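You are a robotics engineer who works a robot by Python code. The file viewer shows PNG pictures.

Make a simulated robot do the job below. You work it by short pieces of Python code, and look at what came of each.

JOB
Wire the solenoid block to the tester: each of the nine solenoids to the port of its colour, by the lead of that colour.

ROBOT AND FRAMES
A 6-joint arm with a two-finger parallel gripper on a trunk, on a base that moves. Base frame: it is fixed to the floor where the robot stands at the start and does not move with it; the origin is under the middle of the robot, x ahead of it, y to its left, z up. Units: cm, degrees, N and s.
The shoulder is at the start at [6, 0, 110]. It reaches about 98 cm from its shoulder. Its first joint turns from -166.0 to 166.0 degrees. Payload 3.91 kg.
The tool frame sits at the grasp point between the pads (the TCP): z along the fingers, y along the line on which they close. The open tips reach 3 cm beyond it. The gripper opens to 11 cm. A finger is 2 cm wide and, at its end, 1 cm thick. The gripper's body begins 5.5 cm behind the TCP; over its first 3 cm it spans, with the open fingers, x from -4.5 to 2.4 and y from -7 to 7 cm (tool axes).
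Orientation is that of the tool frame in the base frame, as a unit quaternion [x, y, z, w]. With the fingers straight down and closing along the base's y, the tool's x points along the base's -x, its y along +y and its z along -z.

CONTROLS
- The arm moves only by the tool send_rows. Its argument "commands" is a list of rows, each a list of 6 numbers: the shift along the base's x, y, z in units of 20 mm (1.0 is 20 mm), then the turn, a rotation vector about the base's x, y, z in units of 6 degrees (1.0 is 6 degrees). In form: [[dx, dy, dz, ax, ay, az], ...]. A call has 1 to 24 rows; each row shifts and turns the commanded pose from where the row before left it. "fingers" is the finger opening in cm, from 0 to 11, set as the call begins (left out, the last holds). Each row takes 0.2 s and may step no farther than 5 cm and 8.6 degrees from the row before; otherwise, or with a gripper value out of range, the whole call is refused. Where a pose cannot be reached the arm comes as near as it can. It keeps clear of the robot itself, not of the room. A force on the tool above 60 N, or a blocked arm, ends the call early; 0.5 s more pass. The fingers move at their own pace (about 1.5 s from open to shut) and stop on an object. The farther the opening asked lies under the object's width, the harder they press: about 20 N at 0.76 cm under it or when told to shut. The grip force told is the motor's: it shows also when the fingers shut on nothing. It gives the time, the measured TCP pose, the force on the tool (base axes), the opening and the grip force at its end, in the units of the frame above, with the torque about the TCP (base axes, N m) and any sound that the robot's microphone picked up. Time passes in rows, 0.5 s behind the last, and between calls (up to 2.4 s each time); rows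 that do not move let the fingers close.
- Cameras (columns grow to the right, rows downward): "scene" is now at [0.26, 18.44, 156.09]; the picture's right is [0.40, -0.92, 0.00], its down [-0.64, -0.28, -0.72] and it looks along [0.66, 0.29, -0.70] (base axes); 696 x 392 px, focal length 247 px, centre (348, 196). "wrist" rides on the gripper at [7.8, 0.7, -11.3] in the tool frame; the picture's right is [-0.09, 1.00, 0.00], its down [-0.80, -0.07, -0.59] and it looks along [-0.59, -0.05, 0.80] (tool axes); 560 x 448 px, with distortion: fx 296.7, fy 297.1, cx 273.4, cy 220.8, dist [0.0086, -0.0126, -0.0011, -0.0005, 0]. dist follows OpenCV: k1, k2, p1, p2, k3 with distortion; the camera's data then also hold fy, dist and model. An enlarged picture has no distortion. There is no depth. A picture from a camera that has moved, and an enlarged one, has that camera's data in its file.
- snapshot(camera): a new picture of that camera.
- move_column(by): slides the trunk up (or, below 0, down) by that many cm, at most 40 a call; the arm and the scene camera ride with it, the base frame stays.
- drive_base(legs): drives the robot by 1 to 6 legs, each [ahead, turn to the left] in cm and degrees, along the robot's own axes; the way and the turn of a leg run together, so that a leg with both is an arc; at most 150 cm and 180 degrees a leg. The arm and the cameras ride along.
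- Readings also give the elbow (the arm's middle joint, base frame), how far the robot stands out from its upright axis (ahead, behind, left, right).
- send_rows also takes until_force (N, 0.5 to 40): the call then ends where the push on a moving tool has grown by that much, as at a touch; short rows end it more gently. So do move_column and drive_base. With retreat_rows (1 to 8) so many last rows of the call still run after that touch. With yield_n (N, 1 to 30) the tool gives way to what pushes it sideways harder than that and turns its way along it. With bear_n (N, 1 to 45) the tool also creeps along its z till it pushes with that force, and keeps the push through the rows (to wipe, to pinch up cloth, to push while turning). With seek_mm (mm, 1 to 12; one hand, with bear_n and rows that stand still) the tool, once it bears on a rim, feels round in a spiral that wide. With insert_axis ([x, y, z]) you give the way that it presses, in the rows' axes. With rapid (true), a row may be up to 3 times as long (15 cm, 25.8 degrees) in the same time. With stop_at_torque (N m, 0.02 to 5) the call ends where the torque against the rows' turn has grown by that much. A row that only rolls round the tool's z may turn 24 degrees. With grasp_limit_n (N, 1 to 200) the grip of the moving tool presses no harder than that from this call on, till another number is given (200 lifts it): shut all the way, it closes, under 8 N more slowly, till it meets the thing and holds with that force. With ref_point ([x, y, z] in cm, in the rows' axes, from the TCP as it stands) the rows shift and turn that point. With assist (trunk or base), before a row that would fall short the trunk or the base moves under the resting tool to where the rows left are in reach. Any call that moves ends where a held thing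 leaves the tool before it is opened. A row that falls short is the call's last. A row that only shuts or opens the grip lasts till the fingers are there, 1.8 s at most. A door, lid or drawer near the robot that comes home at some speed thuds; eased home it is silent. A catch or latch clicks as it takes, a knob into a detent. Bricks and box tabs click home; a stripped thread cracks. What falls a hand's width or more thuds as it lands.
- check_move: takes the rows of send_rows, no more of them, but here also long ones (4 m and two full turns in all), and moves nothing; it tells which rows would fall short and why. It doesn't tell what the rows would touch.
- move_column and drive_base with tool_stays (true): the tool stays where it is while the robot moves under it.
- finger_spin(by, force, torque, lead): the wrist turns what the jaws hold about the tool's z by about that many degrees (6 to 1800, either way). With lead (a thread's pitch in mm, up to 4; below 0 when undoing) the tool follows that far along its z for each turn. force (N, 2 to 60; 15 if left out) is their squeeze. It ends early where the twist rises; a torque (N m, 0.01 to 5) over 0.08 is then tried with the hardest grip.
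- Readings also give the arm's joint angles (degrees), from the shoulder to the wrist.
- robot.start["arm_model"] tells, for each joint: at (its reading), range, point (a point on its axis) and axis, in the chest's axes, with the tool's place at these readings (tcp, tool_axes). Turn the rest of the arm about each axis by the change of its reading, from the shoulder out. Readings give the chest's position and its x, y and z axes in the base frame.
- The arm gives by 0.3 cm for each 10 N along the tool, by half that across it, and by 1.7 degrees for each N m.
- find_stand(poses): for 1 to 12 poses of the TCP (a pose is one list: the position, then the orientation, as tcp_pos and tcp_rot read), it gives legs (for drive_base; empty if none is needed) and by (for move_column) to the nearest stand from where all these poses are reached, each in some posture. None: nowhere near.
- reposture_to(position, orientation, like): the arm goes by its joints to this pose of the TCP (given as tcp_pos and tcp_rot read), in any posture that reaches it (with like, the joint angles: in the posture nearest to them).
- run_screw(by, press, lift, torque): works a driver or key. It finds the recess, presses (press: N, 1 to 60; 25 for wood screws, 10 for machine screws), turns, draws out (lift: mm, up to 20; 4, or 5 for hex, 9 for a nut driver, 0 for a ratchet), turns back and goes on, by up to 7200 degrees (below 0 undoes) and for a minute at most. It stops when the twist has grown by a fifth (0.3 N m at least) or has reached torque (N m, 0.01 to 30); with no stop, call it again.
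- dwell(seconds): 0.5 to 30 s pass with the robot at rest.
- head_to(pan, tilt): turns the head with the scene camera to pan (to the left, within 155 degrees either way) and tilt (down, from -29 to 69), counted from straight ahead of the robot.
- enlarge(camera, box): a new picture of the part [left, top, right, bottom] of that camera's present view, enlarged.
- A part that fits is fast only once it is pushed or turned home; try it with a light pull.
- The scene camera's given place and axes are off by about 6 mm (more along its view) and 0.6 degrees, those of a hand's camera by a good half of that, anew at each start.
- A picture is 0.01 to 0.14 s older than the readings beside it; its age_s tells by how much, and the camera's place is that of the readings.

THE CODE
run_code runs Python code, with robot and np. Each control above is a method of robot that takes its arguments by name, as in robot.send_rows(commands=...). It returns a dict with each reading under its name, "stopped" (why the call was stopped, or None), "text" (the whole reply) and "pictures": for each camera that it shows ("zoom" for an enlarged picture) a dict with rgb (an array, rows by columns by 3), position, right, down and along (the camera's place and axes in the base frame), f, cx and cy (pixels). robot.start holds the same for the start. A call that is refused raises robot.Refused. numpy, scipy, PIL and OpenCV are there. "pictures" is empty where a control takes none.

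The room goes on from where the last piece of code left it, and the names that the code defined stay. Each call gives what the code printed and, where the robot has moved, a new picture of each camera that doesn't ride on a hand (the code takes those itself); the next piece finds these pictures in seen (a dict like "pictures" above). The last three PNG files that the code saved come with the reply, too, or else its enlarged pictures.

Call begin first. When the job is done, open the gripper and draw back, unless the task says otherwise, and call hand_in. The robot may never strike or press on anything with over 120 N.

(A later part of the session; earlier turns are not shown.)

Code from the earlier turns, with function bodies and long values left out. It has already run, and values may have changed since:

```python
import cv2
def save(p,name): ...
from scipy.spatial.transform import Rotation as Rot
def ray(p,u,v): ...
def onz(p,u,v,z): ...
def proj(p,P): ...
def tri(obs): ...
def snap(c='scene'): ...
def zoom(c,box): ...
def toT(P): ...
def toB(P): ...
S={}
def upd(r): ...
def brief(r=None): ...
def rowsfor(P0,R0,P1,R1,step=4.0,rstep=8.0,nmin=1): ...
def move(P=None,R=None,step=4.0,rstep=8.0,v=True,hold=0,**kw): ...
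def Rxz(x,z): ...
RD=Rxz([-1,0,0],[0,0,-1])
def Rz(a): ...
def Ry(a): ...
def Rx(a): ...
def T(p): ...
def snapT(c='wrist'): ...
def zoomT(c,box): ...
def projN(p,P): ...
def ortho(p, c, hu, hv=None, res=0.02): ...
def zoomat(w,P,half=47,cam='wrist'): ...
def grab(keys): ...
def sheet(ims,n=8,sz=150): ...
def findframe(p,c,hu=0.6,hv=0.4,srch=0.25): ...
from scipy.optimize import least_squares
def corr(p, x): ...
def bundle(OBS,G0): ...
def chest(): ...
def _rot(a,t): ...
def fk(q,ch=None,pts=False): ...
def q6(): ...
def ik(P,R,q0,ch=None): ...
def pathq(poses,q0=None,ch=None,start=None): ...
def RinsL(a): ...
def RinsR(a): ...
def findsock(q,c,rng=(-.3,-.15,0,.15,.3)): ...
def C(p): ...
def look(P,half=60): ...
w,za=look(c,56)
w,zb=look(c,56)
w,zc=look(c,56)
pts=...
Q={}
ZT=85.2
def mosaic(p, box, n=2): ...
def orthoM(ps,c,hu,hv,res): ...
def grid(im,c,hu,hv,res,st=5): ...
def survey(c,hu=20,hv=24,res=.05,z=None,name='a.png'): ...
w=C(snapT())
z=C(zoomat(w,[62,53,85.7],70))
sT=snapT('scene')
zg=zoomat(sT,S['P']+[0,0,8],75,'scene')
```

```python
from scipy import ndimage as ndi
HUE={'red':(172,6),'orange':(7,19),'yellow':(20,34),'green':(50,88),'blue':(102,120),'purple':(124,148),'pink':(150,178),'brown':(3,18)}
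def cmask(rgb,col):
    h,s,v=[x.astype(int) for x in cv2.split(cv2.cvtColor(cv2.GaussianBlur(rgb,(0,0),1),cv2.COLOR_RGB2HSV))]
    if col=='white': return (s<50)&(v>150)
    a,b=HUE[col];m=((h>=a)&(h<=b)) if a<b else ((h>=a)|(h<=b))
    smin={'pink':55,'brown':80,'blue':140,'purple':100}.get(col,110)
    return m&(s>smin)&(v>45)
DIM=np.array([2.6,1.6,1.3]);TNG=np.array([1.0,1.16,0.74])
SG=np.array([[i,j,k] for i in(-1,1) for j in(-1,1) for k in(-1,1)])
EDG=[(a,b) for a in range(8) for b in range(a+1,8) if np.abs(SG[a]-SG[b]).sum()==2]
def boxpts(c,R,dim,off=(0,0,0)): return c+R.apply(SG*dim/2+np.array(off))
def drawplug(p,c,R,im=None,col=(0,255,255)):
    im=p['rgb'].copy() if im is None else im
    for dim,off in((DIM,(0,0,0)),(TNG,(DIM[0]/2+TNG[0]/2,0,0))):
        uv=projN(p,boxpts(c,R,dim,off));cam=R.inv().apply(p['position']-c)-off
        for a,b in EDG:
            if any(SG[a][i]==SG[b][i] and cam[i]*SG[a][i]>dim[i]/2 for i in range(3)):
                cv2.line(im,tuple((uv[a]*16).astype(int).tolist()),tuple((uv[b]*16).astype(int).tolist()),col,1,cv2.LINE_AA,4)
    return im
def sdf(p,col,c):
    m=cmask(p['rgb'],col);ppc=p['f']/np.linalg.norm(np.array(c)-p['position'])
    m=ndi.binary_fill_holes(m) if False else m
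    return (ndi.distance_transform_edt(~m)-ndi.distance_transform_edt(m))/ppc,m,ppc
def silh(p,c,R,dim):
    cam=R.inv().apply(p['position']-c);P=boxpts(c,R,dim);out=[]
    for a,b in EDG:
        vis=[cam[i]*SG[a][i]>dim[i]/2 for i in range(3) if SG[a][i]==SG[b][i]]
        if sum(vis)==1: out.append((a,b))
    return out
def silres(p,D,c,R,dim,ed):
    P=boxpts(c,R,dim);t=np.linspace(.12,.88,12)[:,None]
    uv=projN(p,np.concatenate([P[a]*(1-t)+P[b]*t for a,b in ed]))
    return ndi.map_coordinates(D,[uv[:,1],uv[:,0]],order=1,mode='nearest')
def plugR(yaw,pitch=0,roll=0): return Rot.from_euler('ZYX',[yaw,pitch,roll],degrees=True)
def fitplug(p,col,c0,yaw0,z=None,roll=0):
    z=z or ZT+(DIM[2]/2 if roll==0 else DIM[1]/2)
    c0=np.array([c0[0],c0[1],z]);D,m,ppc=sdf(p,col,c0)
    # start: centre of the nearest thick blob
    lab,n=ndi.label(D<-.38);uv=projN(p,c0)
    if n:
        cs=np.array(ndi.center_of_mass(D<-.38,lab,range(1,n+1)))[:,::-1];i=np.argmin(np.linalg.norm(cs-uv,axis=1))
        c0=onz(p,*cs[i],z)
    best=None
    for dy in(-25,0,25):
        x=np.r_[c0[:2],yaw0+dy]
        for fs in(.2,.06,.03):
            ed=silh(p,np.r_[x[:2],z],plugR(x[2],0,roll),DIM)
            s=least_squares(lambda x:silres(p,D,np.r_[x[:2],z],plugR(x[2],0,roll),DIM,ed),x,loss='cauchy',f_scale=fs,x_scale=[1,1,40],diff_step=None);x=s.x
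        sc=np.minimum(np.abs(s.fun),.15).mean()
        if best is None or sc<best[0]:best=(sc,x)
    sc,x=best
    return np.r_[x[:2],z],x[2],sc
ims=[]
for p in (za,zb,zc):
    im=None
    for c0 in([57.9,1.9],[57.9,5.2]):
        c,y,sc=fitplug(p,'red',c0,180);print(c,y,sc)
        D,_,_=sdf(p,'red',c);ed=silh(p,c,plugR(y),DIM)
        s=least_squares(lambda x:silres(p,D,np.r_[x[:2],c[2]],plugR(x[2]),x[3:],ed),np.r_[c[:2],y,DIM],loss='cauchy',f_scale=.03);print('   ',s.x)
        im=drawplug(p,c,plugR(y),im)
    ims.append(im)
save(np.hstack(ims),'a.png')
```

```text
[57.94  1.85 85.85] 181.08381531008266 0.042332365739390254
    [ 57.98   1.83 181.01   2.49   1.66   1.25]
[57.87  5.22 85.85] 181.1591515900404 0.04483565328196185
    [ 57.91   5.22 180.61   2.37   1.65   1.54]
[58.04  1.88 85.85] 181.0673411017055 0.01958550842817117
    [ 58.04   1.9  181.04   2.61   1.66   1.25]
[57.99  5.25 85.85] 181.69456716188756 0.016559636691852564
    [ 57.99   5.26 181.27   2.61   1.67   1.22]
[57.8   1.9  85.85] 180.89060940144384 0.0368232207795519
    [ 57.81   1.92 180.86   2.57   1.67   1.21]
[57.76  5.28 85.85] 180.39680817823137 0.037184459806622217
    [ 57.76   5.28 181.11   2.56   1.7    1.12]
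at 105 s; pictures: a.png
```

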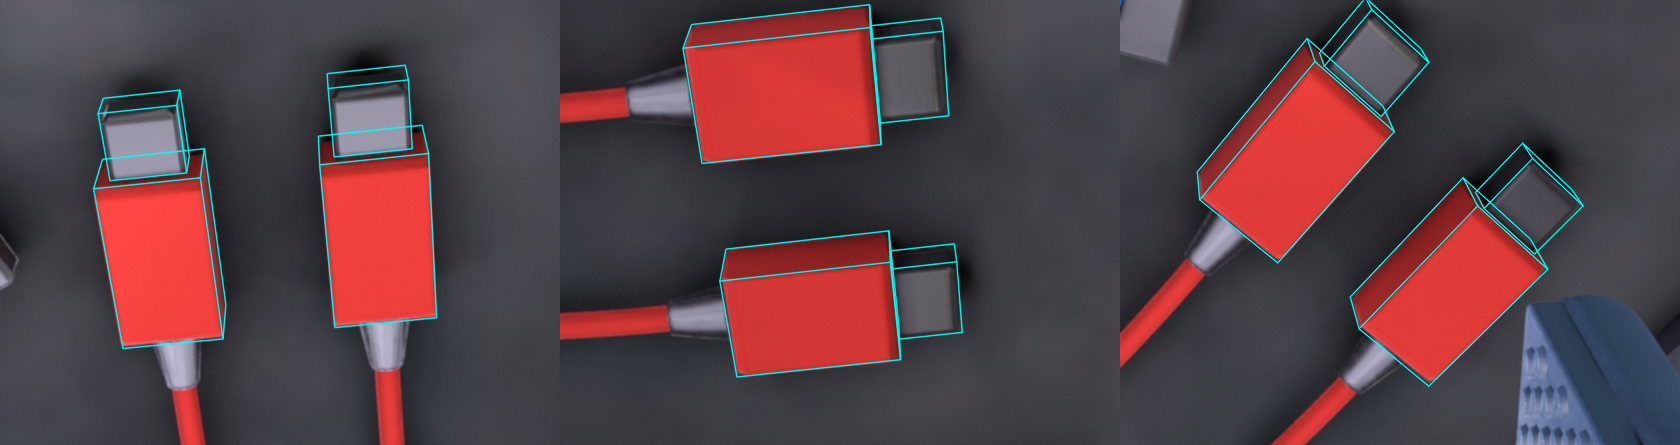

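```python
move([60,30,114],RD,fingers=2)
move([74,-12,106],RD)
move([77,-10,91],RD)
r=move([77,-10,87],RD,step=.25,until_force=3);print(r['text'])
r=upd(robot.dwell(seconds=.5));brief()
move([77,-10,93],RD)
```

```text
t 107.5 P [ 60.11  30.03 114.14] z [ 0.  0. -1.] F [0.37 0.45 0.9 ] w 2.02 g 0.0 J [2.6, 4.0, 0.0, 115.7, 0.1, 60.2, -3.1] stop None
t 110.4 P [ 74.   -11.89 105.8 ] z [-0. -0. -1.] F [-0.88 -0.48  0.2 ] w 2.02 g 0.1 J [38.7, 50.3, 0.0, 55.2, -0.3, 74.6, -38.5] stop None
t 111.7 P [ 76.95 -10.16  91.07] z [ 0. -0. -1.] F [ 0.25 -0.34 -0.1 ] w 2.02 g 0.0 J [36.1, 60.9, 0.0, 58.0, -0.1, 60.8, -35.8] stop None
STOPPED time: 115.3
tcp_pos: [77.6, 1.58, 87.94]
tcp_rot: [-0.078, 0.997, -0.001, 0.0]
wrist_force: [0.8, 0.1, 1.1]
moment: [0.03, 0.02, -0.02]
width: 2.02
grasp_force: 0.0
joint angles: [35.9, 63.2, 0.0, 58.3, -0.1, 58.2, -36.2]
elbow: [47.41, 17.16, 124.54]
joints allow a turn about the tool's z of: [200.0, -130.0]
trunk travel left (down, up): [-52.5, 8.5]
robot x, y, heading: [9.1, 33.67, 8.5]
stands out: [69.2, 26.0, 26.3, 47.3]
chest position: [8.69, 33.49, 109.92]
chest axes: [[0.9893, 0.1462, -0.0001], [-0.1462, 0.9893, 0.0], [0.0001, 0.0, 1.0]]
head pan, tilt: [-9.9, 55.0]
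stopped in row 15: the force on the tool changed by as much as was asked; the commanded pose now lies on the row's line, as far along as the tool got
t 115.3 P [76.98 -9.91 87.94] z [-0. -0. -1.] F [ 0.81 -0.02  1.1 ] w 2.02 g 0.0 J [35.9, 63.2, 0.0, 58.3, -0.1, 58.2, -36.2] stop stopped in row 15: the force on the tool changed by as much as was asked; the commanded pose now lies on the row's line, as far along as the tool got
time: 115.3
tcp_pos: [77.6, 1.58, 87.94]
tcp_rot: [-0.078, 0.997, -0.001, 0.0]
wrist_force: [0.8, 0.1, 1.1]
moment: [0.03, 0.02, -0.02]
width: 2.02
grasp_force: 0.0
joint angles: [35.9, 63.2, 0.0, 58.3, -0.1, 58.2, -36.2]
elbow: [47.41, 17.16, 124.54]
joints allow a turn about the tool's z of: [200.0, -130.0]
trunk travel left (down, up): [-52.5, 8.5]
robot x, y, heading: [9.1, 33.67, 8.5]
stands out: [69.2, 26.0, 26.3, 47.3]
chest position: [8.69, 33.49, 109.92]
chest axes: [[0.9893, 0.1462, -0.0001], [-0.1462, 0.9893, 0.0], [0.0001, 0.0, 1.0]]
head pan, tilt: [-9.9, 55.0]
stopped in row 15: the force on the tool changed by as much as was asked; the commanded pose now lies on the row's line, as far along as the tool got
t 115.8 P [76.98 -9.91 87.94] z [ 0. -0. -1.] F [ 0.22 -0.54  1.3 ] w 2.02 g 0.1 J [35.9, 63.2, 0.0, 58.3, -0.1, 58.2, -36.2] stop None
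t 116.6 P [ 76.95 -10.2   93.06] z [ 0.01 -0.01 -1.  ] F [ 0.05 -0.31 -1.1 ] w 2.02 g 0.1 J [36.0, 59.4, 0.0, 57.7, -0.1, 62.5, -35.8] stop None
at 117 s; pictures: scene
```

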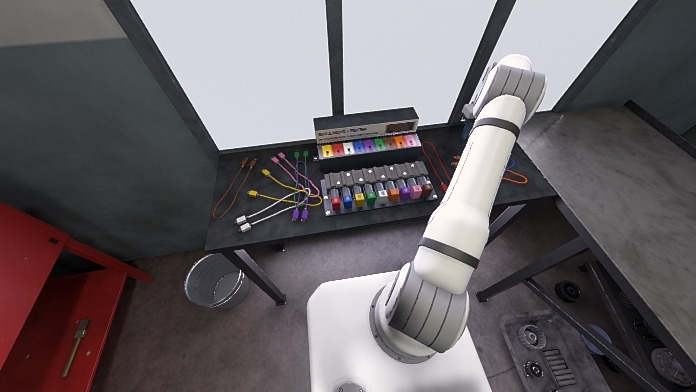

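```python
ZT=85.1;DIM=np.array([2.6,1.64,1.24]);TNG=np.array([.95,1.1,.7])
_move=move
def fine(P,R,tol=.07,n=3,v=False):
    for i in range(n):
        if np.linalg.norm(S['P']-P)<tol and np.degrees((R*S['R'].inv()).magnitude())<.35: break
        _move(P,R,v=False,hold=1)
    if v: brief()
def go(path,v=True,check=True,**kw):
    qs,e,m=pathq(path)
    if check and (m.min()<1.5 or e>.1): raise RuntimeError('limits %s %s %s'%(qs[-1],e,m))
    P0,R0=S['P'],S['R'];rows=[];st=kw.pop('step',4.0);rs=kw.pop('rstep',8.0);hold=kw.pop('hold',0)
    for P1,R1 in path:
        rows+=rowsfor(P0,R0,P1,R1,st,rs);P0,R0=np.array(P1,float),R1
    rows+=[[0.]*6]*hold
    while rows:
        r=upd(robot.send_rows(commands=rows[:24],**kw));rows=rows[24:]
        if r['stopped']: print('STOP:',r['stopped'][:110]);break
    if v: brief()
    return r
def Rtop(xyaw): return Rz(xyaw-180)*RD   # tool x points along xyaw
def wrap(a): return (a+180)%360-180
def findplug(col,c0,yaw0,name='b.png',roll=0,z=None):
    w,zz=look([c0[0],c0[1],z or ZT+.6],60)
    c,y,sc=fitplug(zz,col,c0,yaw0,roll=roll,z=z);print(col,'plug',c,round(y,1),'fit',round(sc,3))
    if name: save(drawplug(zz,c,plugR(y,0,roll)),name)
    return c,y,sc
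go([([57,-3,102],Rtop(117))],fingers=8,hold=2)
ps=survey([62,-10],hu=14,hv=20,name='a.png')
c,y,sc=findplug('blue',[58.5,-2.7],117)
```

```text
t 119.0 P [ 57.07  -2.84 102.06] z [ 0.    0.01 -1.  ] F [-0.14  0.43 -0.1 ] w 8.04 g 0.1 J [42.9, 26.0, 0.0, 105.8, 0.6, 48.3, 19.5] stop None
blue plug [58.57 -2.73 85.72] 116.1 fit 0.047
at 119 s; pictures: scene, a.png, b.png
```

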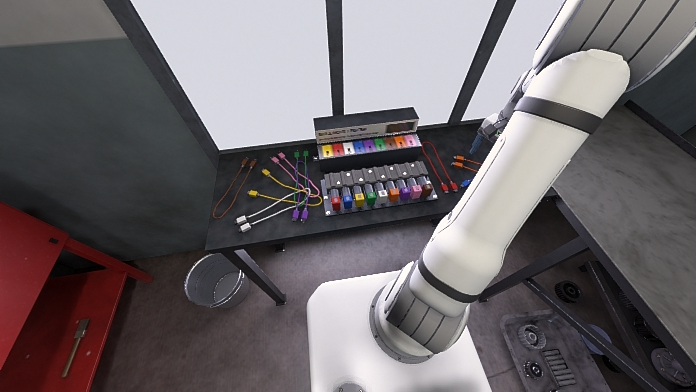

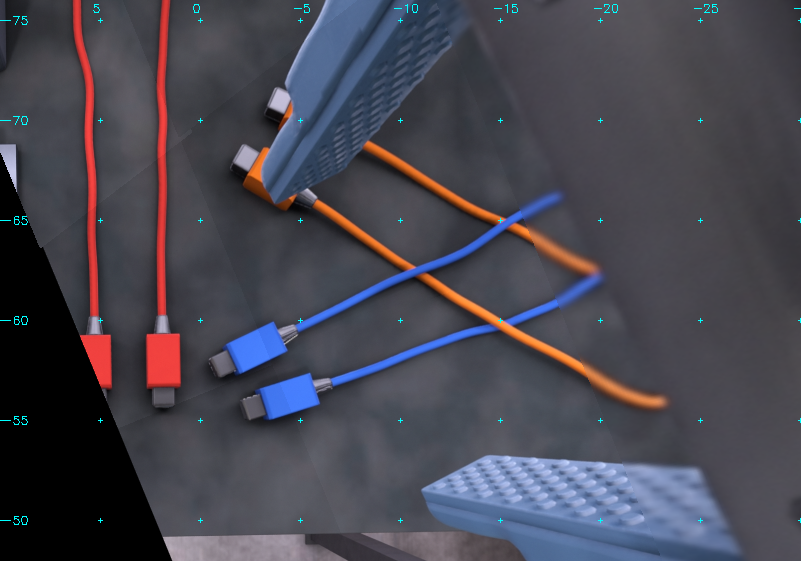

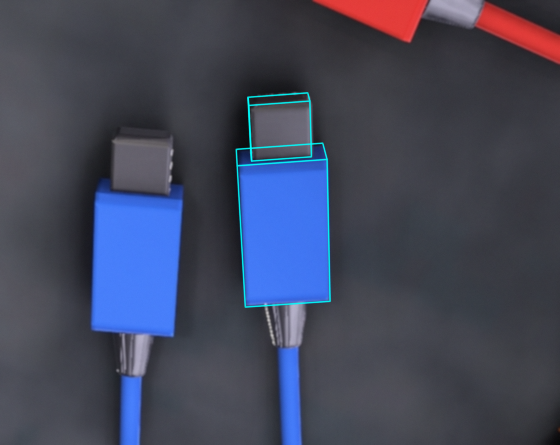

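```python
R=Rtop(y)
go([([c[0],c[1],90.3],R)],fingers=2.6,hold=6);fine([c[0],c[1],90.3],R,v=True)
c2,y2,sc=findplug('blue',c,y,'a.png')
print('in tool',S['R'].inv().apply(c2-S['P']))
r=move([c2[0],c2[1],88.25],R,step=.5,until_force=4)
w,z=look(c2,60);save(z,'b.png')
r=move(fingers=0,hold=5,grasp_limit_n=20)
w,z=look(c2,60);save(z,'c.png')
```

```text
t 120.8 P [58.42 -2.82 90.22] z [-0.  0. -1.] F [-0.27  0.24  0.9 ] w 2.61 g 0.0 J [41.7, 38.5, 0.0, 106.6, 0.2, 35.0, 22.2] stop None
t 122.7 P [58.5  -2.82 90.28] z [-0.  0. -1.] F [-0.34  0.45  0.1 ] w 2.61 g 0.0 J [41.6, 38.6, 0.0, 106.4, 0.1, 35.2, 21.7] stop None
blue plug [58.52 -2.81 85.72] 115.5 fit 0.041
in tool [-0.02  0.03  4.56]
STOPPED time: 124.1
tcp_pos: [58.3, 5.96, 89.37]
tcp_rot: [0.465, 0.885, 0.003, 0.002]
wrist_force: [0.1, 0.9, 0.5]
moment: [0.02, 0.03, -0.02]
width: 2.61
grasp_force: 0.1
joint angles: [41.7, 39.5, 0.0, 106.7, 0.5, 33.7, 21.9]
elbow: [38.18, 18.69, 138.61]
joints allow a turn about the tool's z of: [150.0, -190.0]
trunk travel left (down, up): [-52.5, 8.5]
robot x, y, heading: [9.1, 33.67, 8.5]
stands out: [51.1, 26.0, 26.3, 40.6]
chest position: [8.68, 33.49, 109.92]
chest axes: [[0.9893, 0.1462, -0.0001], [-0.1462, 0.9893, 0.0], [0.0001, 0.0, 1.0]]
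head pan, tilt: [-9.9, 55.0]
stopped in row 4: the force on the tool changed by as much as was asked; the commanded pose now lies on the row's line, as far along as the tool got
t 124.1 P [58.54 -2.72 89.37] z [ 0.01  0.   -1.  ] F [0.23 0.88 0.5 ] w 2.61 g 0.1 J [41.7, 39.5, 0.0, 106.7, 0.5, 33.7, 21.9] stop stopped in row 4: the force on the tool changed by as much as was asked; the commanded pose now lies on the row's line, as far along as the tool got
t 125.8 P [58.54 -2.72 89.36] z [ 0.01  0.   -1.  ] F [-0.23  1.15 -0.1 ] w 0.01 g 15.2 J [41.7, 39.5, 0.0, 106.6, 0.5, 33.7, 21.9] stop None
at 126 s; pictures: scene, a.png, b.png, c.png
```

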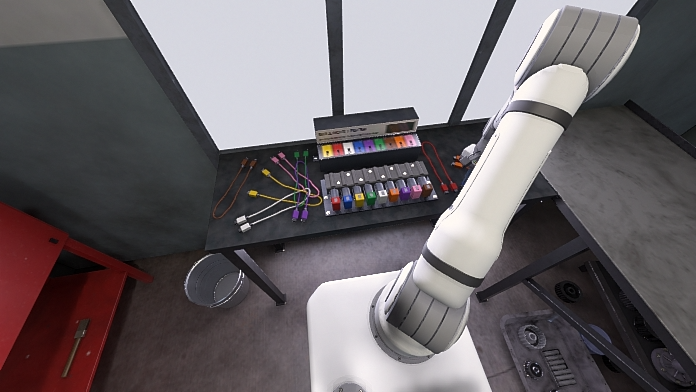

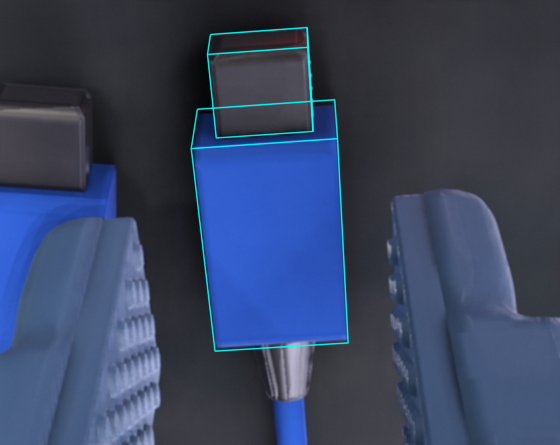

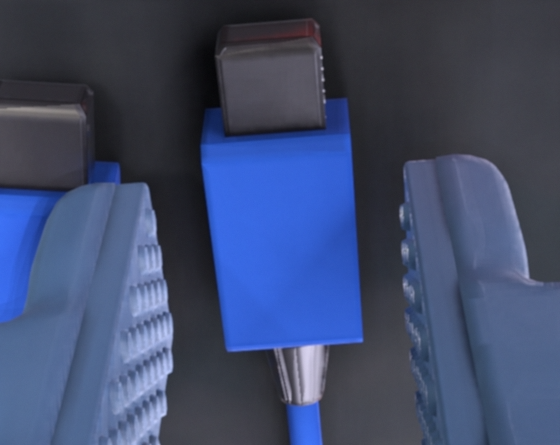

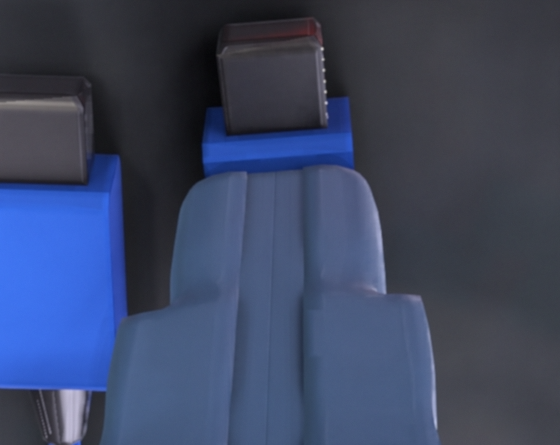

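```python
move(S['P']+[0,0,1.5],fingers=1.5,hold=3)
c2,y2,sc=findplug('blue',c2,y,None)
d=plugR(y2).apply([1,0,0]);g=c2-d*2.55
move([g[0],g[1],90.3],R);fine([g[0],g[1],90.3],R)
r=move([g[0],g[1],88.2],R,step=.5,until_force=4)
w,z=look(c2-d,70);save(z,'a.png')
if S['P'][2]<88.5:
    r=move(fingers=0,hold=5,grasp_limit_n=15)
    w,z=look(c2-d,70);save(z,'b.png')
```

```text
t 126.7 P [58.6  -2.8  90.82] z [ 0.01  0.   -1.  ] F [-0.39 -0.55  0.6 ] w 1.52 g 0.1 J [41.6, 37.9, 0.0, 106.5, 0.5, 35.4, 21.9] stop None
blue plug [58.6  -2.7  85.72] 115.8 fit 0.045
t 127.4 P [59.45 -4.89 90.34] z [-0. -0. -1.] F [0.03 0.9  0.2 ] w 1.52 g 0.1 J [42.4, 40.6, 0.0, 102.0, -0.3, 37.6, 21.7] stop None
t 129.7 P [59.78 -4.99 88.18] z [-0. -0. -1.] F [-0.69  0.1  -0.4 ] w 1.52 g 0.1 J [42.4, 43.0, 0.0, 101.5, -0.3, 35.6, 21.8] stop None
t 131.5 P [59.72 -5.02 88.26] z [-0. -0. -1.] F [-0.84 -0.18 -0.8 ] w 0.66 g 18.4 J [42.4, 43.0, 0.0, 101.6, -0.3, 35.5, 21.7] stop None
at 132 s; pictures: scene, a.png, b.png
```

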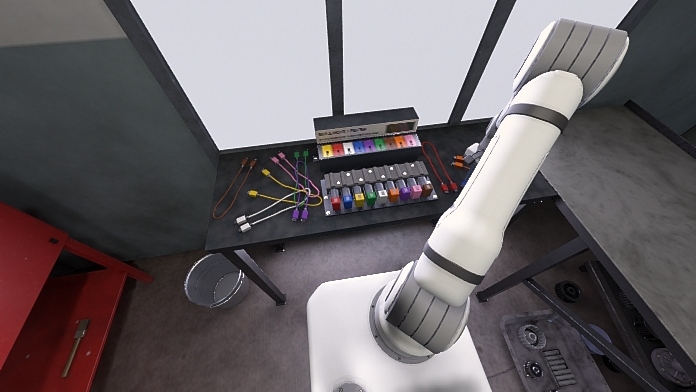

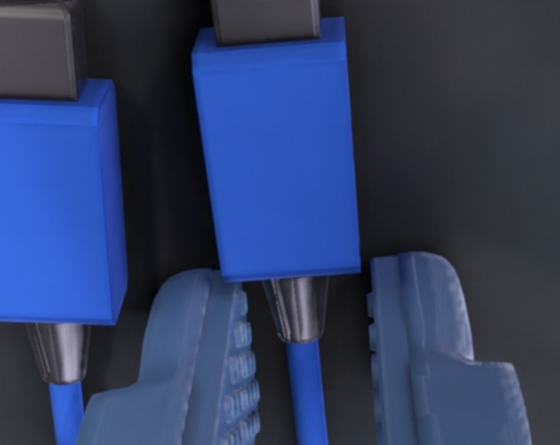

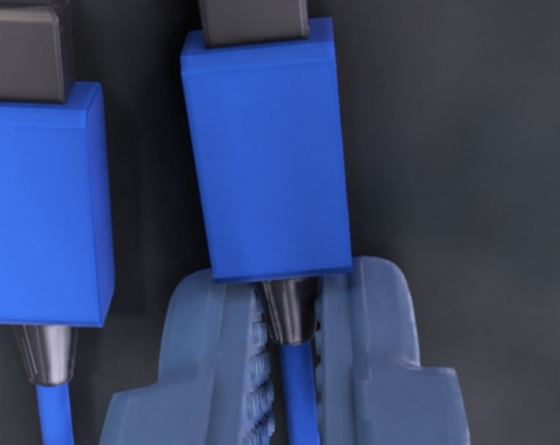

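```python
move(S['P']+[0,-.5,5],step=1.5)
save(snapT(),'a.png')
go([([68,-5.5,93.3],Rtop(90)),([77,-10,93.3],Rtop(55))],step=1.5,rstep=5)
save(snapT(),'b.png')
r=move([77,-10,88.3],step=.7,until_force=4)
move(fingers=2,hold=3)
go([([77,-10,97],Rtop(55)),([68,-12,112],Ry(10)*Rtop(180))],fingers=2)
move(fingers=11,hold=6)
ps=survey([67,-8],hu=19,hv=22,name='c.png')
```

```text
t 132.8 P [59.77 -5.61 93.1 ] z [-0. -0. -1.] F [-1.    0.05 -0.6 ] w 0.66 g 18.0 J [42.8, 38.3, 0.0, 100.5, -0.3, 41.3, 21.2] stop None
t 136.1 P [77.09 -9.94 93.42] z [-0.  0. -1.] F [ 0.26 -0.95  0.5 ] w 0.66 g 18.0 J [36.0, 59.5, 0.0, 57.0, 0.3, 63.7, 88.8] stop None
t 138.5 P [77.05 -9.91 88.24] z [ 0.  0. -1.] F [ 0.67  0.41 -0.6 ] w 0.66 g 17.6 J [36.1, 63.1, 0.0, 58.0, 0.3, 58.9, 88.6] stop None
t 139.9 P [77.07 -9.92 88.22] z [ 0.  0. -1.] F [ 0.5  -0.68 -0.2 ] w 1.96 g 0.0 J [36.1, 63.2, 0.0, 57.9, 0.3, 59.0, 88.7] stop None
t 144.2 P [ 67.89 -12.15 112.15] z [-0.18  0.01 -0.98] F [-0.47 -1.14  1.  ] w 1.96 g 0.1 J [40.3, 45.3, 0.0, 55.4, -6.3, 87.4, -40.0] stop None
t 146.9 P [ 67.77 -12.18 112.04] z [-0.18  0.01 -0.98] F [ 0.07 -0.21  0.4 ] w 10.92 g 0.1 J [40.3, 45.1, 0.0, 55.7, -6.3, 87.1, -40.0] stop None
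at 147 s; pictures: scene, a.png, b.png, c.png
```

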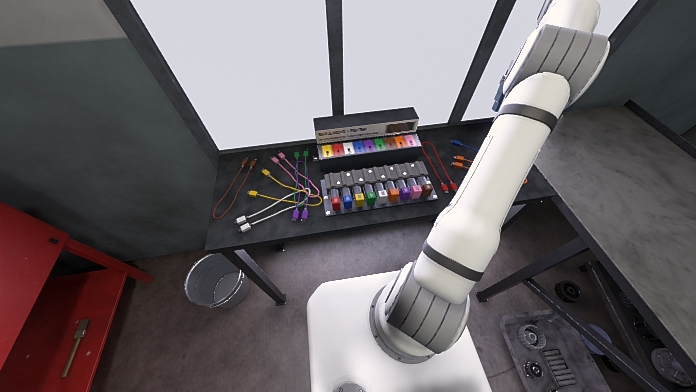

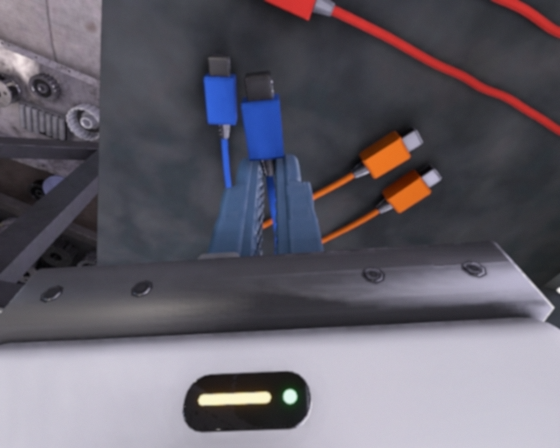

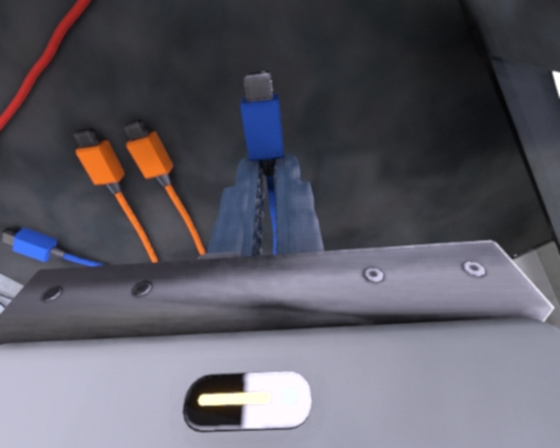

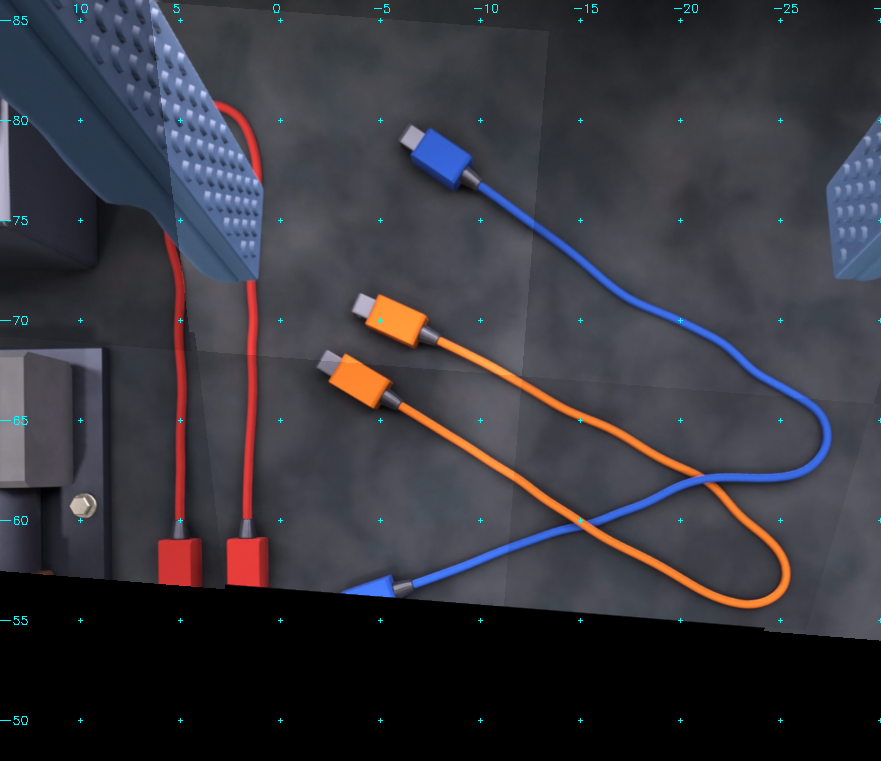

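```python
def cablepos(col,g,yaw,z=None,name=None):
    # centre of the cable across the direction yaw, near g
    z=z or ZT+.3;w,p=look([g[0],g[1],z],60)
    d=plugR(yaw).apply([1,0,0]);n=np.array([-d[1],d[0],0]);m=cmask(p['rgb'],col).astype(float);s=np.arange(-1.5,1.5,.02);o=[]
    for a in(-.8,0,.8):
        uv=projN(p,np.array([g[0],g[1],z])+a*d+s[:,None]*n);v=ndi.map_coordinates(m,[uv[:,1],uv[:,0]],order=1)>.5
        lab,k=ndi.label(v);cs=[s[lab==i+1].mean() for i in range(k) if (lab==i+1).sum()>8];o.append(min(cs,key=abs) if cs else np.nan)
    c=np.array([g[0],g[1],z])+o[1]*n;yy=yaw+np.degrees(np.arctan2(o[2]-o[0],1.6))
    if name:
        im=p['rgb'].copy();cv2.circle(im,tuple(projN(p,c).astype(int).tolist()),4,(0,255,255),1);save(im,name)
    print(col,'cable',c,round(yy,1),np.array(o));return c,yy
g=np.array([61.0,-18.1]);R=Rtop(115)
go([([g[0],g[1],100],R),([g[0],g[1],92],R)],fingers=1.8,hold=3)
g,yy=cablepos('blue',g,115)
move([g[0],g[1],90],R);fine([g[0],g[1],90],R)
move([g[0],g[1],88.0],R,step=.5,until_force=3)
move(S['P']+[0,0,.08],fingers=0,hold=4,grasp_limit_n=15)
ims=[snapT()['rgb']]
for P in([62,-19.5,92],[63.5,-21,96],[65,-22,100],[66,-22,104]):
    move(P,step=1);ims.append(snapT()['rgb'])
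save(sheet([i[:260] for i in ims],2,560),'a.png')
```

```text
t 149.9 P [ 60.97 -18.07  92.03] z [-0.01 -0.   -1.  ] F [-0.11 -0.08 -0.5 ] w 1.85 g 0.2 J [50.1, 50.9, 0.0, 77.2, -0.5, 52.0, 15.6] stop None
blue cable [ 61.09 -18.06  85.4 ] 113.6 [-0.11 -0.1  -0.15]
t 150.5 P [ 61.19 -18.02  89.97] z [ 0.   -0.01 -1.  ] F [-0.11 -0.08  0.5 ] w 1.85 g 0.1 J [50.0, 52.5, 0.0, 77.4, -0.1, 49.8, 14.9] stop None
t 153.8 P [ 61.13 -18.03  88.12] z [-0. -0. -1.] F [-0.19  1.44  0.7 ] w 1.85 g 0.0 J [50.0, 54.4, 0.0, 77.1, -0.2, 48.5, 15.0] stop None
t 155.6 P [ 61.16 -18.04  88.15] z [-0. -0. -1.] F [-0.06 -0.4   0.5 ] w 0.33 g 15.6 J [50.0, 54.4, 0.0, 77.1, -0.2, 48.6, 15.0] stop None
t 157.1 P [ 62.  -19.4  92. ] z [-0. -0. -1.] F [-0.1   0.01 -0.3 ] w 0.33 g 16.1 J [50.2, 53.2, 0.0, 72.3, -0.2, 54.5, 14.7] stop None
t 158.5 P [ 63.46 -21.01  96.  ] z [-0. -0. -1.] F [0.03 0.9  0.2 ] w 0.33 g 16.0 J [50.2, 53.5, 0.0, 64.8, -0.2, 61.8, 14.8] stop None
t 160.1 P [ 65.07 -22.03  99.93] z [-0. -0. -1.] F [ 1.58 -0.24 -0.2 ] w 0.33 g 15.6 J [49.7, 54.1, 0.0, 57.2, -0.1, 68.7, 15.2] stop None
t 161.5 P [ 65.82 -22.02 103.94] z [-0. -0. -1.] F [-1.32 -0.01  0.  ] w 0.33 g 15.0 J [49.2, 53.4, 0.0, 52.0, -0.2, 74.6, 15.8] stop None
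at 162 s; pictures: scene, a.png
```

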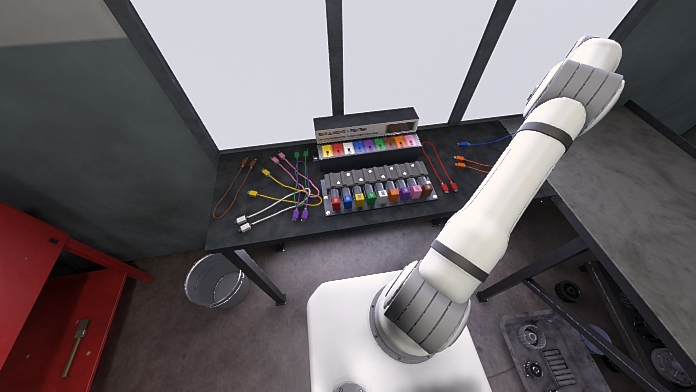

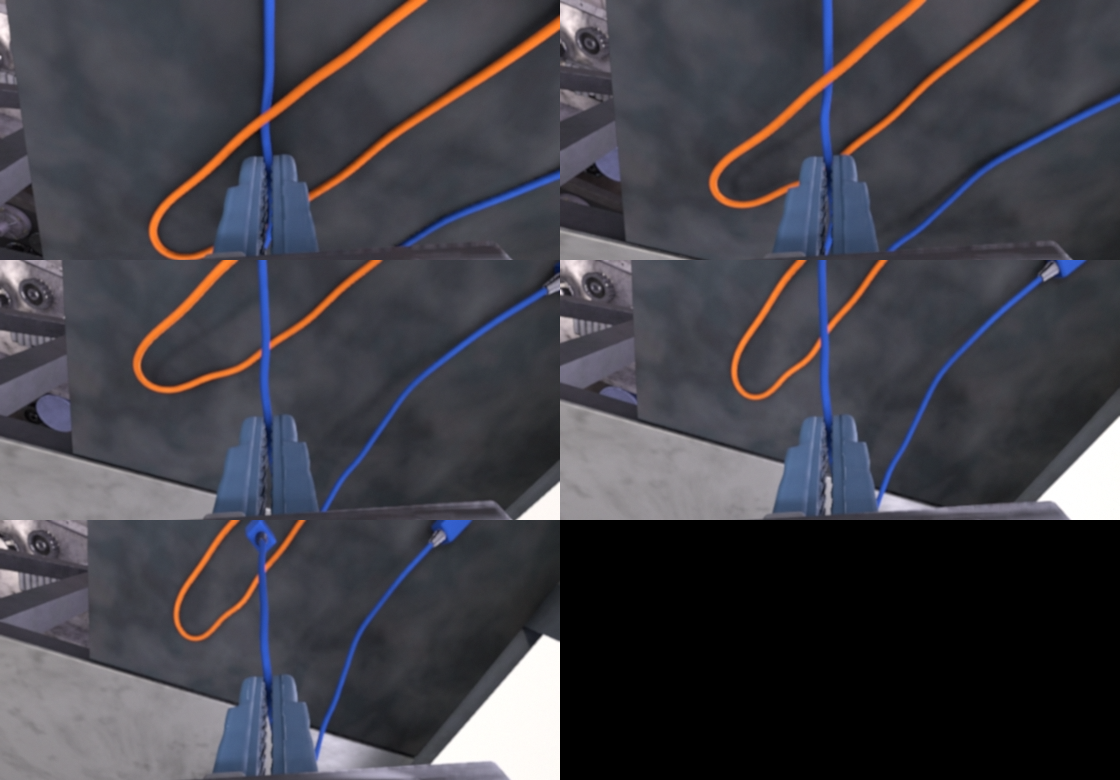

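```python
go([([73,-19,102],Rtop(88))],step=1.5,rstep=5);a=snapT()
go([([73.5,-20,95],Rtop(88))],step=1.5);b=snapT()
go([([73.5,-20.5,89],Rtop(88))],step=1.5)
move(fingers=2,hold=3)
go([([73,-19,97],Rtop(88)),([62,-12,112],Ry(5)*Rtop(180))])
move(fingers=11,hold=6)
save(np.hstack([a['rgb'],b['rgb']]),'a.png')
ps=survey([67,-8],hu=19,hv=22,name='c.png')
```

```text
t 163.6 P [ 73.17 -19.04 102.01] z [ 0. -0. -1.] F [ 0.07 -0.21 -0.4 ] w 0.33 g 15.0 J [43.5, 60.6, 0.0, 41.1, 0.0, 77.9, 48.6] stop None
t 165.1 P [ 73.36 -20.08  95.  ] z [-0.    0.01 -1.  ] F [ 0.04 -1.12  0.3 ] w 0.33 g 15.2 J [43.9, 66.7, 0.0, 39.7, 0.1, 73.9, 48.0] stop None
t 166.5 P [ 73.47 -20.37  89.2 ] z [ 0.01 -0.   -1.  ] F [-0.74 -0.19 -0.1 ] w 0.33 g 15.6 J [44.0, 71.1, 0.0, 39.9, 0.0, 68.6, 48.0] stop None
t 167.9 P [ 73.43 -20.34  89.15] z [ 0.01 -0.   -1.  ] F [0.36 0.35 0.2 ] w 2.02 g 0.0 J [44.0, 71.0, 0.0, 40.2, 0.0, 68.4, 48.0] stop None
t 171.2 P [ 62.07 -12.24 111.7 ] z [-0.08 -0.   -1.  ] F [ 0.01 -0.61 -0.9 ] w 2.02 g 0.0 J [44.7, 35.2, 0.0, 73.4, -3.7, 74.9, -43.7] stop None
t 173.9 P [ 62.06 -12.19 111.67] z [-0.09 -0.   -1.  ] F [ 0.46 -0.27 -0.9 ] w 11.0 g 0.0 J [44.6, 35.2, 0.0, 73.4, -3.7, 74.9, -43.7] stop None
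at 174 s; pictures: scene, a.png, c.png
```

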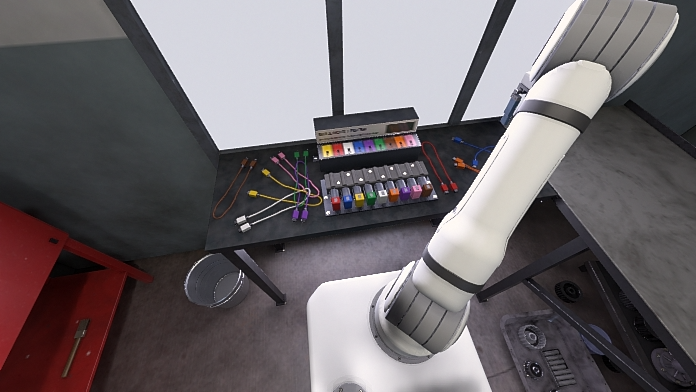

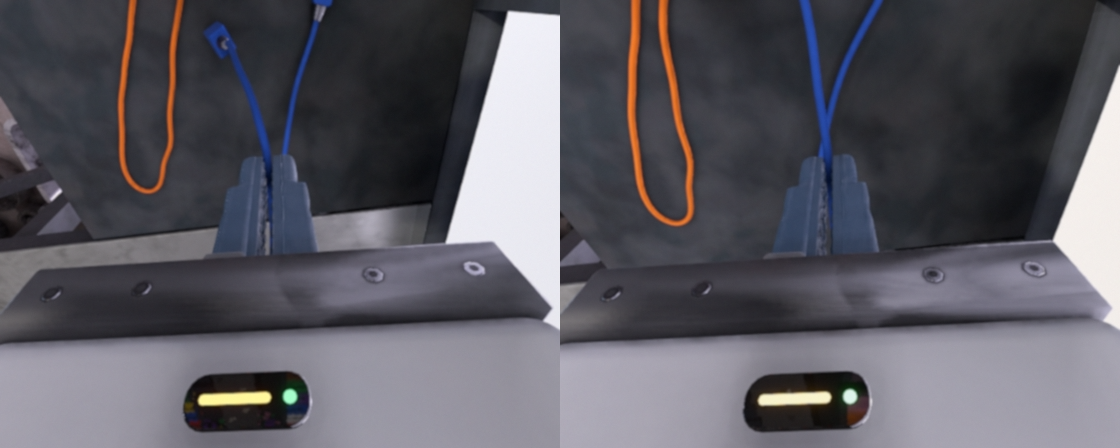

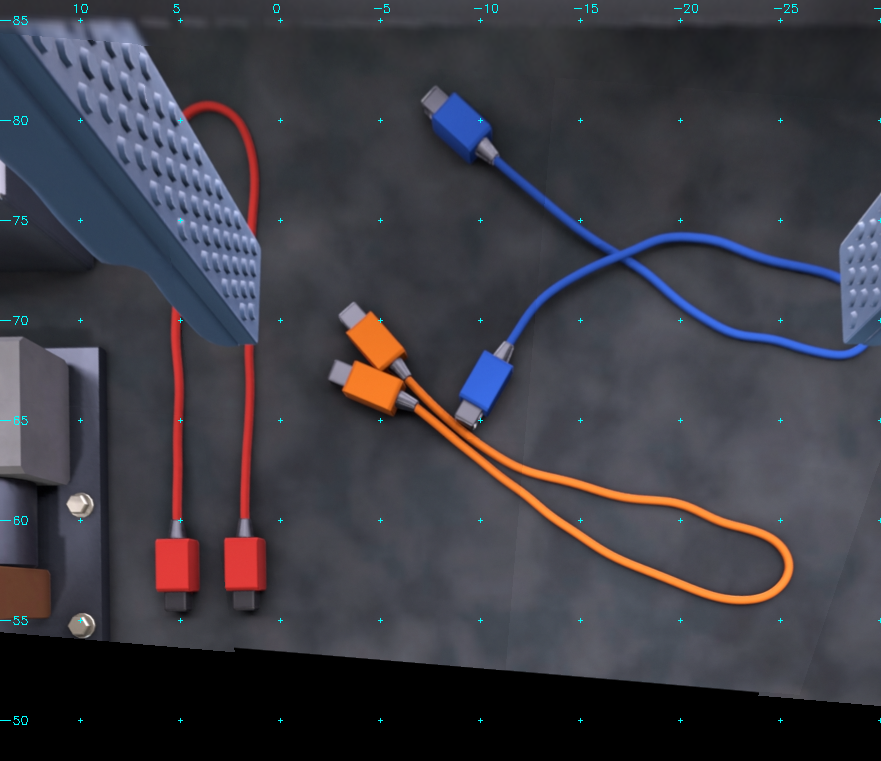

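```python
def best_top(P,yaw,pre=None):
    # choose tool x along or against the plug, by joint margins
    out=[]
    for s in(0,180):
        R=Rtop(yaw+s);q0=q6().copy();az=np.degrees(np.arctan2(P[1]-32,P[0]-19.5))
        q0=np.array([-az,35,95,0,50,-wrap(yaw+s-180-az)]);q,e=ik(np.array(P,float),R,q0);out.append((s,q,e))
    return out
def yawpath(P,xyaw,z=None):
    # vertical-tool path that turns the long way round if joint 7 needs it
    P=np.array(P,float);az=np.degrees(np.arctan2(P[1]-32,P[0]-19.5));az0=np.degrees(np.arctan2(S['P'][1]-32,S['P'][0]-19.5))
    xa=S['R'].as_matrix();ya=np.degrees(np.arctan2(xa[1,1],xa[0,1]))+90
    a0=az0+180+wrap(ya-180-az0);a1=az+180+wrap(xyaw-180-az)
    n=int(abs(a1-a0)//60)+1
    return [(S['P']+(P-S['P'])*t,Rtop(a0+(a1-a0)*t)) for t in np.linspace(0,1,n+1)[1:]]
def touchdown(P,R,f=3,up=.1):
    r=go([(P,R)],step=.5,until_force=f,v=False);hit=bool(r['stopped']);z=S['P'][2]
    if hit: _move(S['P']+[0,0,up],v=False)
    print('touch' if hit else 'no touch',z);return hit,z
def topgrip(col,c,y,off=0,flip=0,open_=2.6,force=15,roll=0,lat=0,zt=88.2):
    R=Rtop(y+flip);d=plugR(y).apply([1,0,0]);g=np.r_[c[:2],0]+d*off
    P=[g[0],g[1],max(S['P'][2],95) if np.linalg.norm(S['P'][:2]-g[:2])>3 else 95]
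    go(yawpath(P,y+flip)+[([g[0],g[1],93],R)],fingers=5,hold=2,v=False)
    c,y,sc=findplug(col,c,y,'a.png',roll=roll)
    if sc>.09: raise RuntimeError('poor fit')
    R=Rtop(y+flip);d=plugR(y).apply([1,0,0]);g=c+d*off+lat*np.array([-d[1],d[0],0])
    go([([g[0],g[1],90.3],R)],fingers=open_,hold=4,v=False);fine([g[0],g[1],90.3],R,n=2)
    hit,z=touchdown([g[0],g[1],zt],R,4)
    if z>zt+.35:
        save(look(c,70)[1],'b.png');raise RuntimeError('landed high')
    r=move(fingers=0,hold=5,grasp_limit_n=force)
    save(look(c,70)[1],'b.png');S['grip']=(S['R'].inv().apply(c-S['P']),S['R'].inv()*plugR(y,0,roll));S['gy']=(off,flip)
    return c,y
def topplace(c,y,lift=3,via=(),open_=None,up=97):
    off,flip=S['gy'];z0=S['P'][2]
    def pose(c,y,z):
        g=np.r_[c[:2],0]+plugR(y).apply([1,0,0])*off;return([g[0],g[1],z],Rtop(y+flip))
    go([(S['P']+[0,0,lift],S['R'])]+[pose(a,b,z0+lift) for a,b in via]+[pose(c,y,z0+lift),pose(c,y,z0+1)],step=1.5,rstep=6,v=False)
    touchdown(*pose(c,y,z0+.03),4)
    move(fingers=open_ or S['r']['width']+1,hold=3,v=False)
    go([([S['P'][0],S['P'][1],up],S['R'])])
c,y=topgrip('orange',np.array([66.7,-4.6]),68,off=2.5,open_=2.0)
```

```text
orange plug [66.69 -4.68 85.72] 66.6 fit 0.043
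STOP: stopped in row 4: the force on the tool changed by as much as was asked; the commanded pose now lies on the ro
touch 89.38
Traceback (most recent call last):
  File "code29", line 42, in <module>
    c,y=topgrip('orange',np.array([66.7,-4.6]),68,off=2.5,open_=2.0)
        ~~~~~~~^^^^^^^^^^^^^^^^^^^^^^^^^^^^^^^^^^^^^^^^^^^^^^^^^^^^^
  File "code29", line 30, in topgrip
    save(look(c,70)[1],'b.png');raise RuntimeError('landed high')
                                ^^^^^^^^^^^^^^^^^^^^^^^^^^^^^^^^^
RuntimeError: landed high
at 183 s; pictures: scene, a.png, b.png
```

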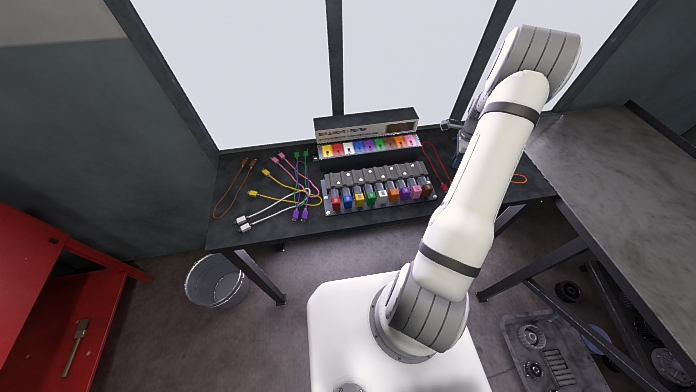

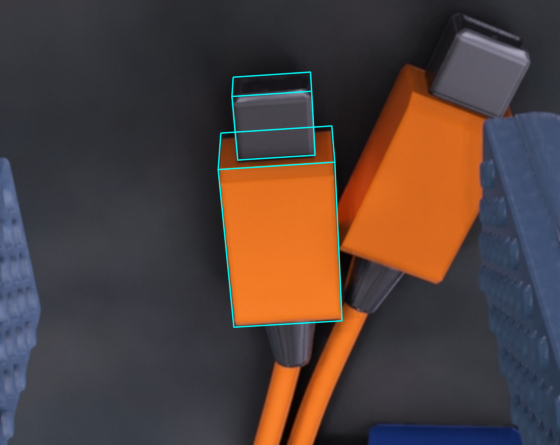

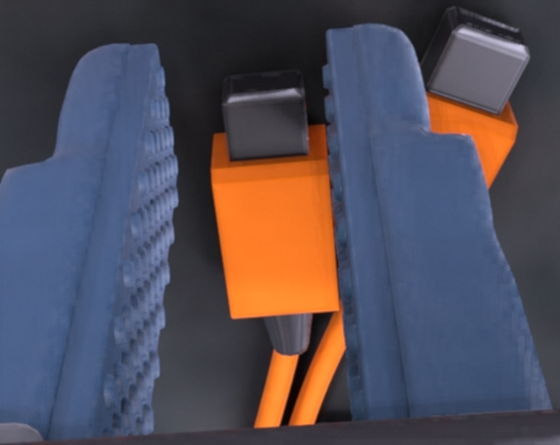

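```python
move(S['P']+[0,0,2],fingers=0.1,hold=4)
c,y=np.array([66.69,-4.68,85.72]),66.6
def slideplug(c,y,lat,dv,flip=0,f=3):
    R=Rtop(y+flip);d=plugR(y).apply([1,0,0]);n=np.array([-d[1],d[0],0]);g=c+lat*n
    go([([g[0],g[1],90.5],R)],fingers=0.1,v=False);fine([g[0],g[1],90.5],R,n=2)
    go([([g[0],g[1],88.8],R)],step=.4,until_force=2)
    r=move(S['P']+np.array(dv),step=.3,bear_n=f)
    go([(S['P']+[0,0,4],R)])
d=plugR(y).apply([1,0,0]);n=np.array([-d[1],d[0],0])
slideplug(c,y,0.55,n*3)
move(fingers=6,hold=5)
c,y,sc=findplug('orange',c+n*3,y,'a.png')
save(snapT(),'b.png')
```

```text
t 184.5 P [67.71 -2.51 91.34] z [-0.    0.01 -1.  ] F [-0.5  -0.63  0.7 ] w 0.0 g 5.4 J [35.5, 44.4, 0.0, 91.7, 0.2, 44.2, 78.0] stop None
STOP: stopped in row 5: the force on the tool changed by as much as was asked; the commanded pose now lies on the ro
t 188.2 P [66.19 -4.56 89.26] z [-0.  0. -1.] F [-0.85  0.43  1.6 ] w 0.0 g 6.3 J [37.8, 46.6, 0.0, 91.4, -0.1, 42.4, 75.7] stop stopped in row 5: the force on the tool changed by as much as was asked; the commanded pose now lies on the row's line, as far along as the tool got
t 190.7 P [63.51 -3.17 89.26] z [-0.  0. -1.] F [ 2.61 -0.79  3.1 ] w 0.0 g 6.4 J [38.5, 43.6, 0.0, 97.8, -0.1, 38.7, 74.8] stop None
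t 191.4 P [63.41 -3.3  93.14] z [-0.01  0.   -1.  ] F [-0.11 -0.08  0.3 ] w 0.0 g 6.3 J [38.5, 39.5, 0.0, 97.9, -0.1, 42.8, 74.9] stop None
t 193.5 P [63.4  -3.29 93.1 ] z [-0.01  0.   -1.  ] F [-0.16 -0.38  0.2 ] w 6.0 g 0.0 J [38.5, 39.7, 0.0, 97.8, -0.2, 42.8, 75.3] stop None
orange plug [64.32 -3.28 85.72] 61.1 fit 0.037
at 194 s; pictures: scene, a.png, b.png
```

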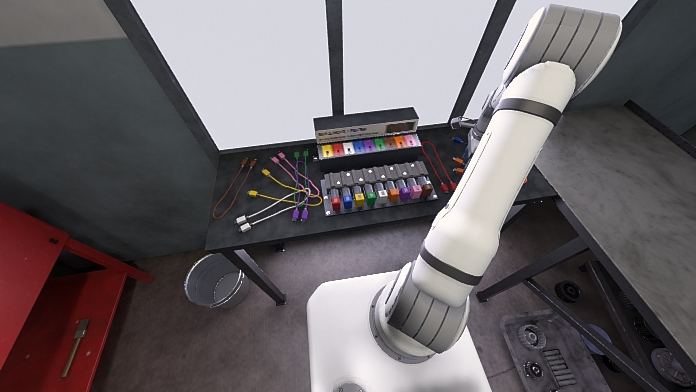

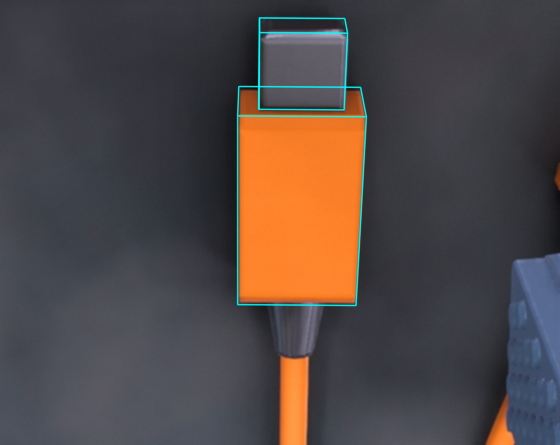

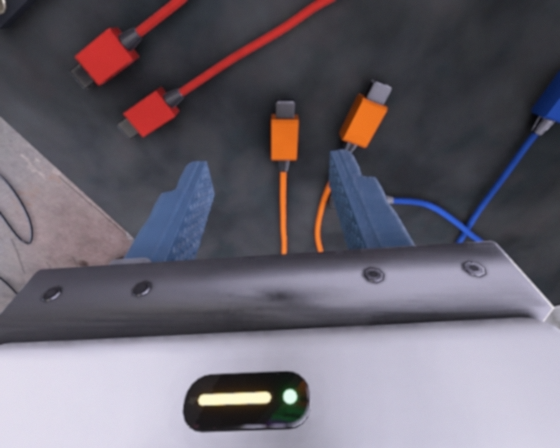

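```python
TH=55
def pickpose(c,y,th=None,h=0,back=.25,lat=0):
    th=np.radians(th or TH);d=plugR(y).apply([1,0,0]);up=np.array([0,0,1.])
    z=d*np.sin(th)-up*np.cos(th);x=d*np.cos(th)+up*np.sin(th)
    K=np.array([c[0],c[1],ZT+h])-back*d+lat*np.cross(up,d)
    return K-3*z+x,Rxz(x,z)
c,y,sc=findplug('orange',[69,-4.8],42,'a.png')
P1,R1=pickpose(c,y,h=4)
path=[(S['P']+[0,0,4],S['R']),(P1+[0,0,2],R1),(P1,R1),pickpose(c,y),(P1+[0,0,8],R1),([72,10,103],Rx(-35)*Rz(-90)*RD),([75.5,18.9,96],RinsL(35))]
qs,e,m=pathq(path);print(qs,e,m)
```

```text
orange plug [69.01 -4.67 85.72] 41.6 fit 0.034
[[ 38.56  36.27  96.67  -0.17  47.35  75.23]
 [ 42.44  38.46  94.52  14.56  48.99  66.02]
 [ 46.04  41.23  92.61  28.26  52.12  58.11]
 [ 49.26  44.52  90.9   40.67  56.4   51.77]
 [ 51.99  48.26  89.34  51.88  61.5   46.98]
 [ 54.16  52.38  87.91  62.14  67.17  43.59]
 [ 54.16  54.47  87.46  62.77  66.41  42.01]
 [ 54.16  58.82  86.09  63.97  65.08  39.08]
 [ 54.16  52.38  87.91  62.14  67.17  43.59]
 [ 54.16  46.53  88.3   60.25  69.81  48.74]
 [ 50.68  42.65  90.47  53.03  63.28  49.3 ]
 [ 46.69  39.06  92.61  44.9   56.82  51.48]
 [ 42.23  35.91  94.63  35.32  50.78  55.7 ]
 [ 37.35  33.31  96.47  23.74  45.64  62.38]
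 [ 32.15  31.37  98.08   9.91  42.05  71.65]
 [ 26.74  30.17  99.44  -5.59  40.66  82.8 ]
 [ 21.29  29.74 100.54 -21.21  41.77  94.15]
 [ 15.93  30.06 101.4  -35.3   45.17 103.93]
 [ 10.82  31.09 102.05 -47.1   50.25 111.28]
 [  5.88  35.42 100.9  -47.51  50.68 117.39]
 [  1.16  40.3   98.39 -47.19  51.41 122.42]] 4.5357895818224305e-14 [109.84  59.18  44.95 100.03  45.19  49.58]
at 194 s; pictures: a.png
```

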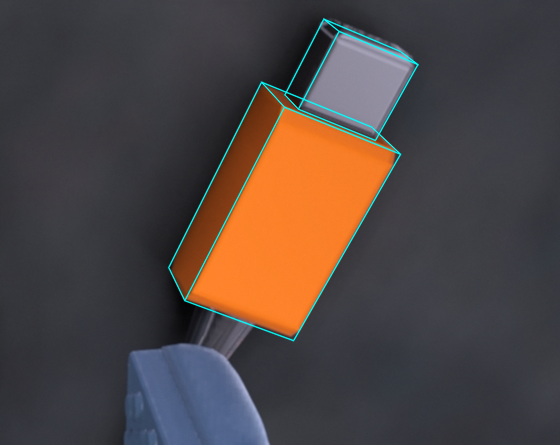

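```python
go(path[:3],fingers=3.0,hold=2)
c,y,sc=findplug('orange',c,y,'a.png')
P1,R1=pickpose(c,y,h=2)
go([(P1,R1)],v=False);fine(P1,R1,v=True)
c,y,sc=findplug('orange',c,y,'b.png')
print(S['R'].inv().apply(c-S['P']))
save(snapT(),'c.png')
```

```text
t 196.2 P [67.36 -6.06 91.69] z [ 0.61  0.54 -0.58] F [-1.    0.76  0.5 ] w 3.0 g 0.1 J [54.0, 54.1, 0.0, 87.9, 62.7, 66.0, 42.0] stop None
orange plug [68.86 -4.79 85.72] 42.0 fit 0.038
t 198.5 P [67.24 -6.24 89.71] z [ 0.61  0.55 -0.57] F [-0.21 -0.07 -0.2 ] w 3.0 g 0.0 J [54.4, 56.6, 0.0, 86.9, 63.1, 66.1, 40.3] stop None
orange plug [68.84 -4.82 85.72] 42.0 fit 0.036
[-2.05  0.01  4.04]
at 199 s; pictures: scene, a.png, b.png, c.png
```

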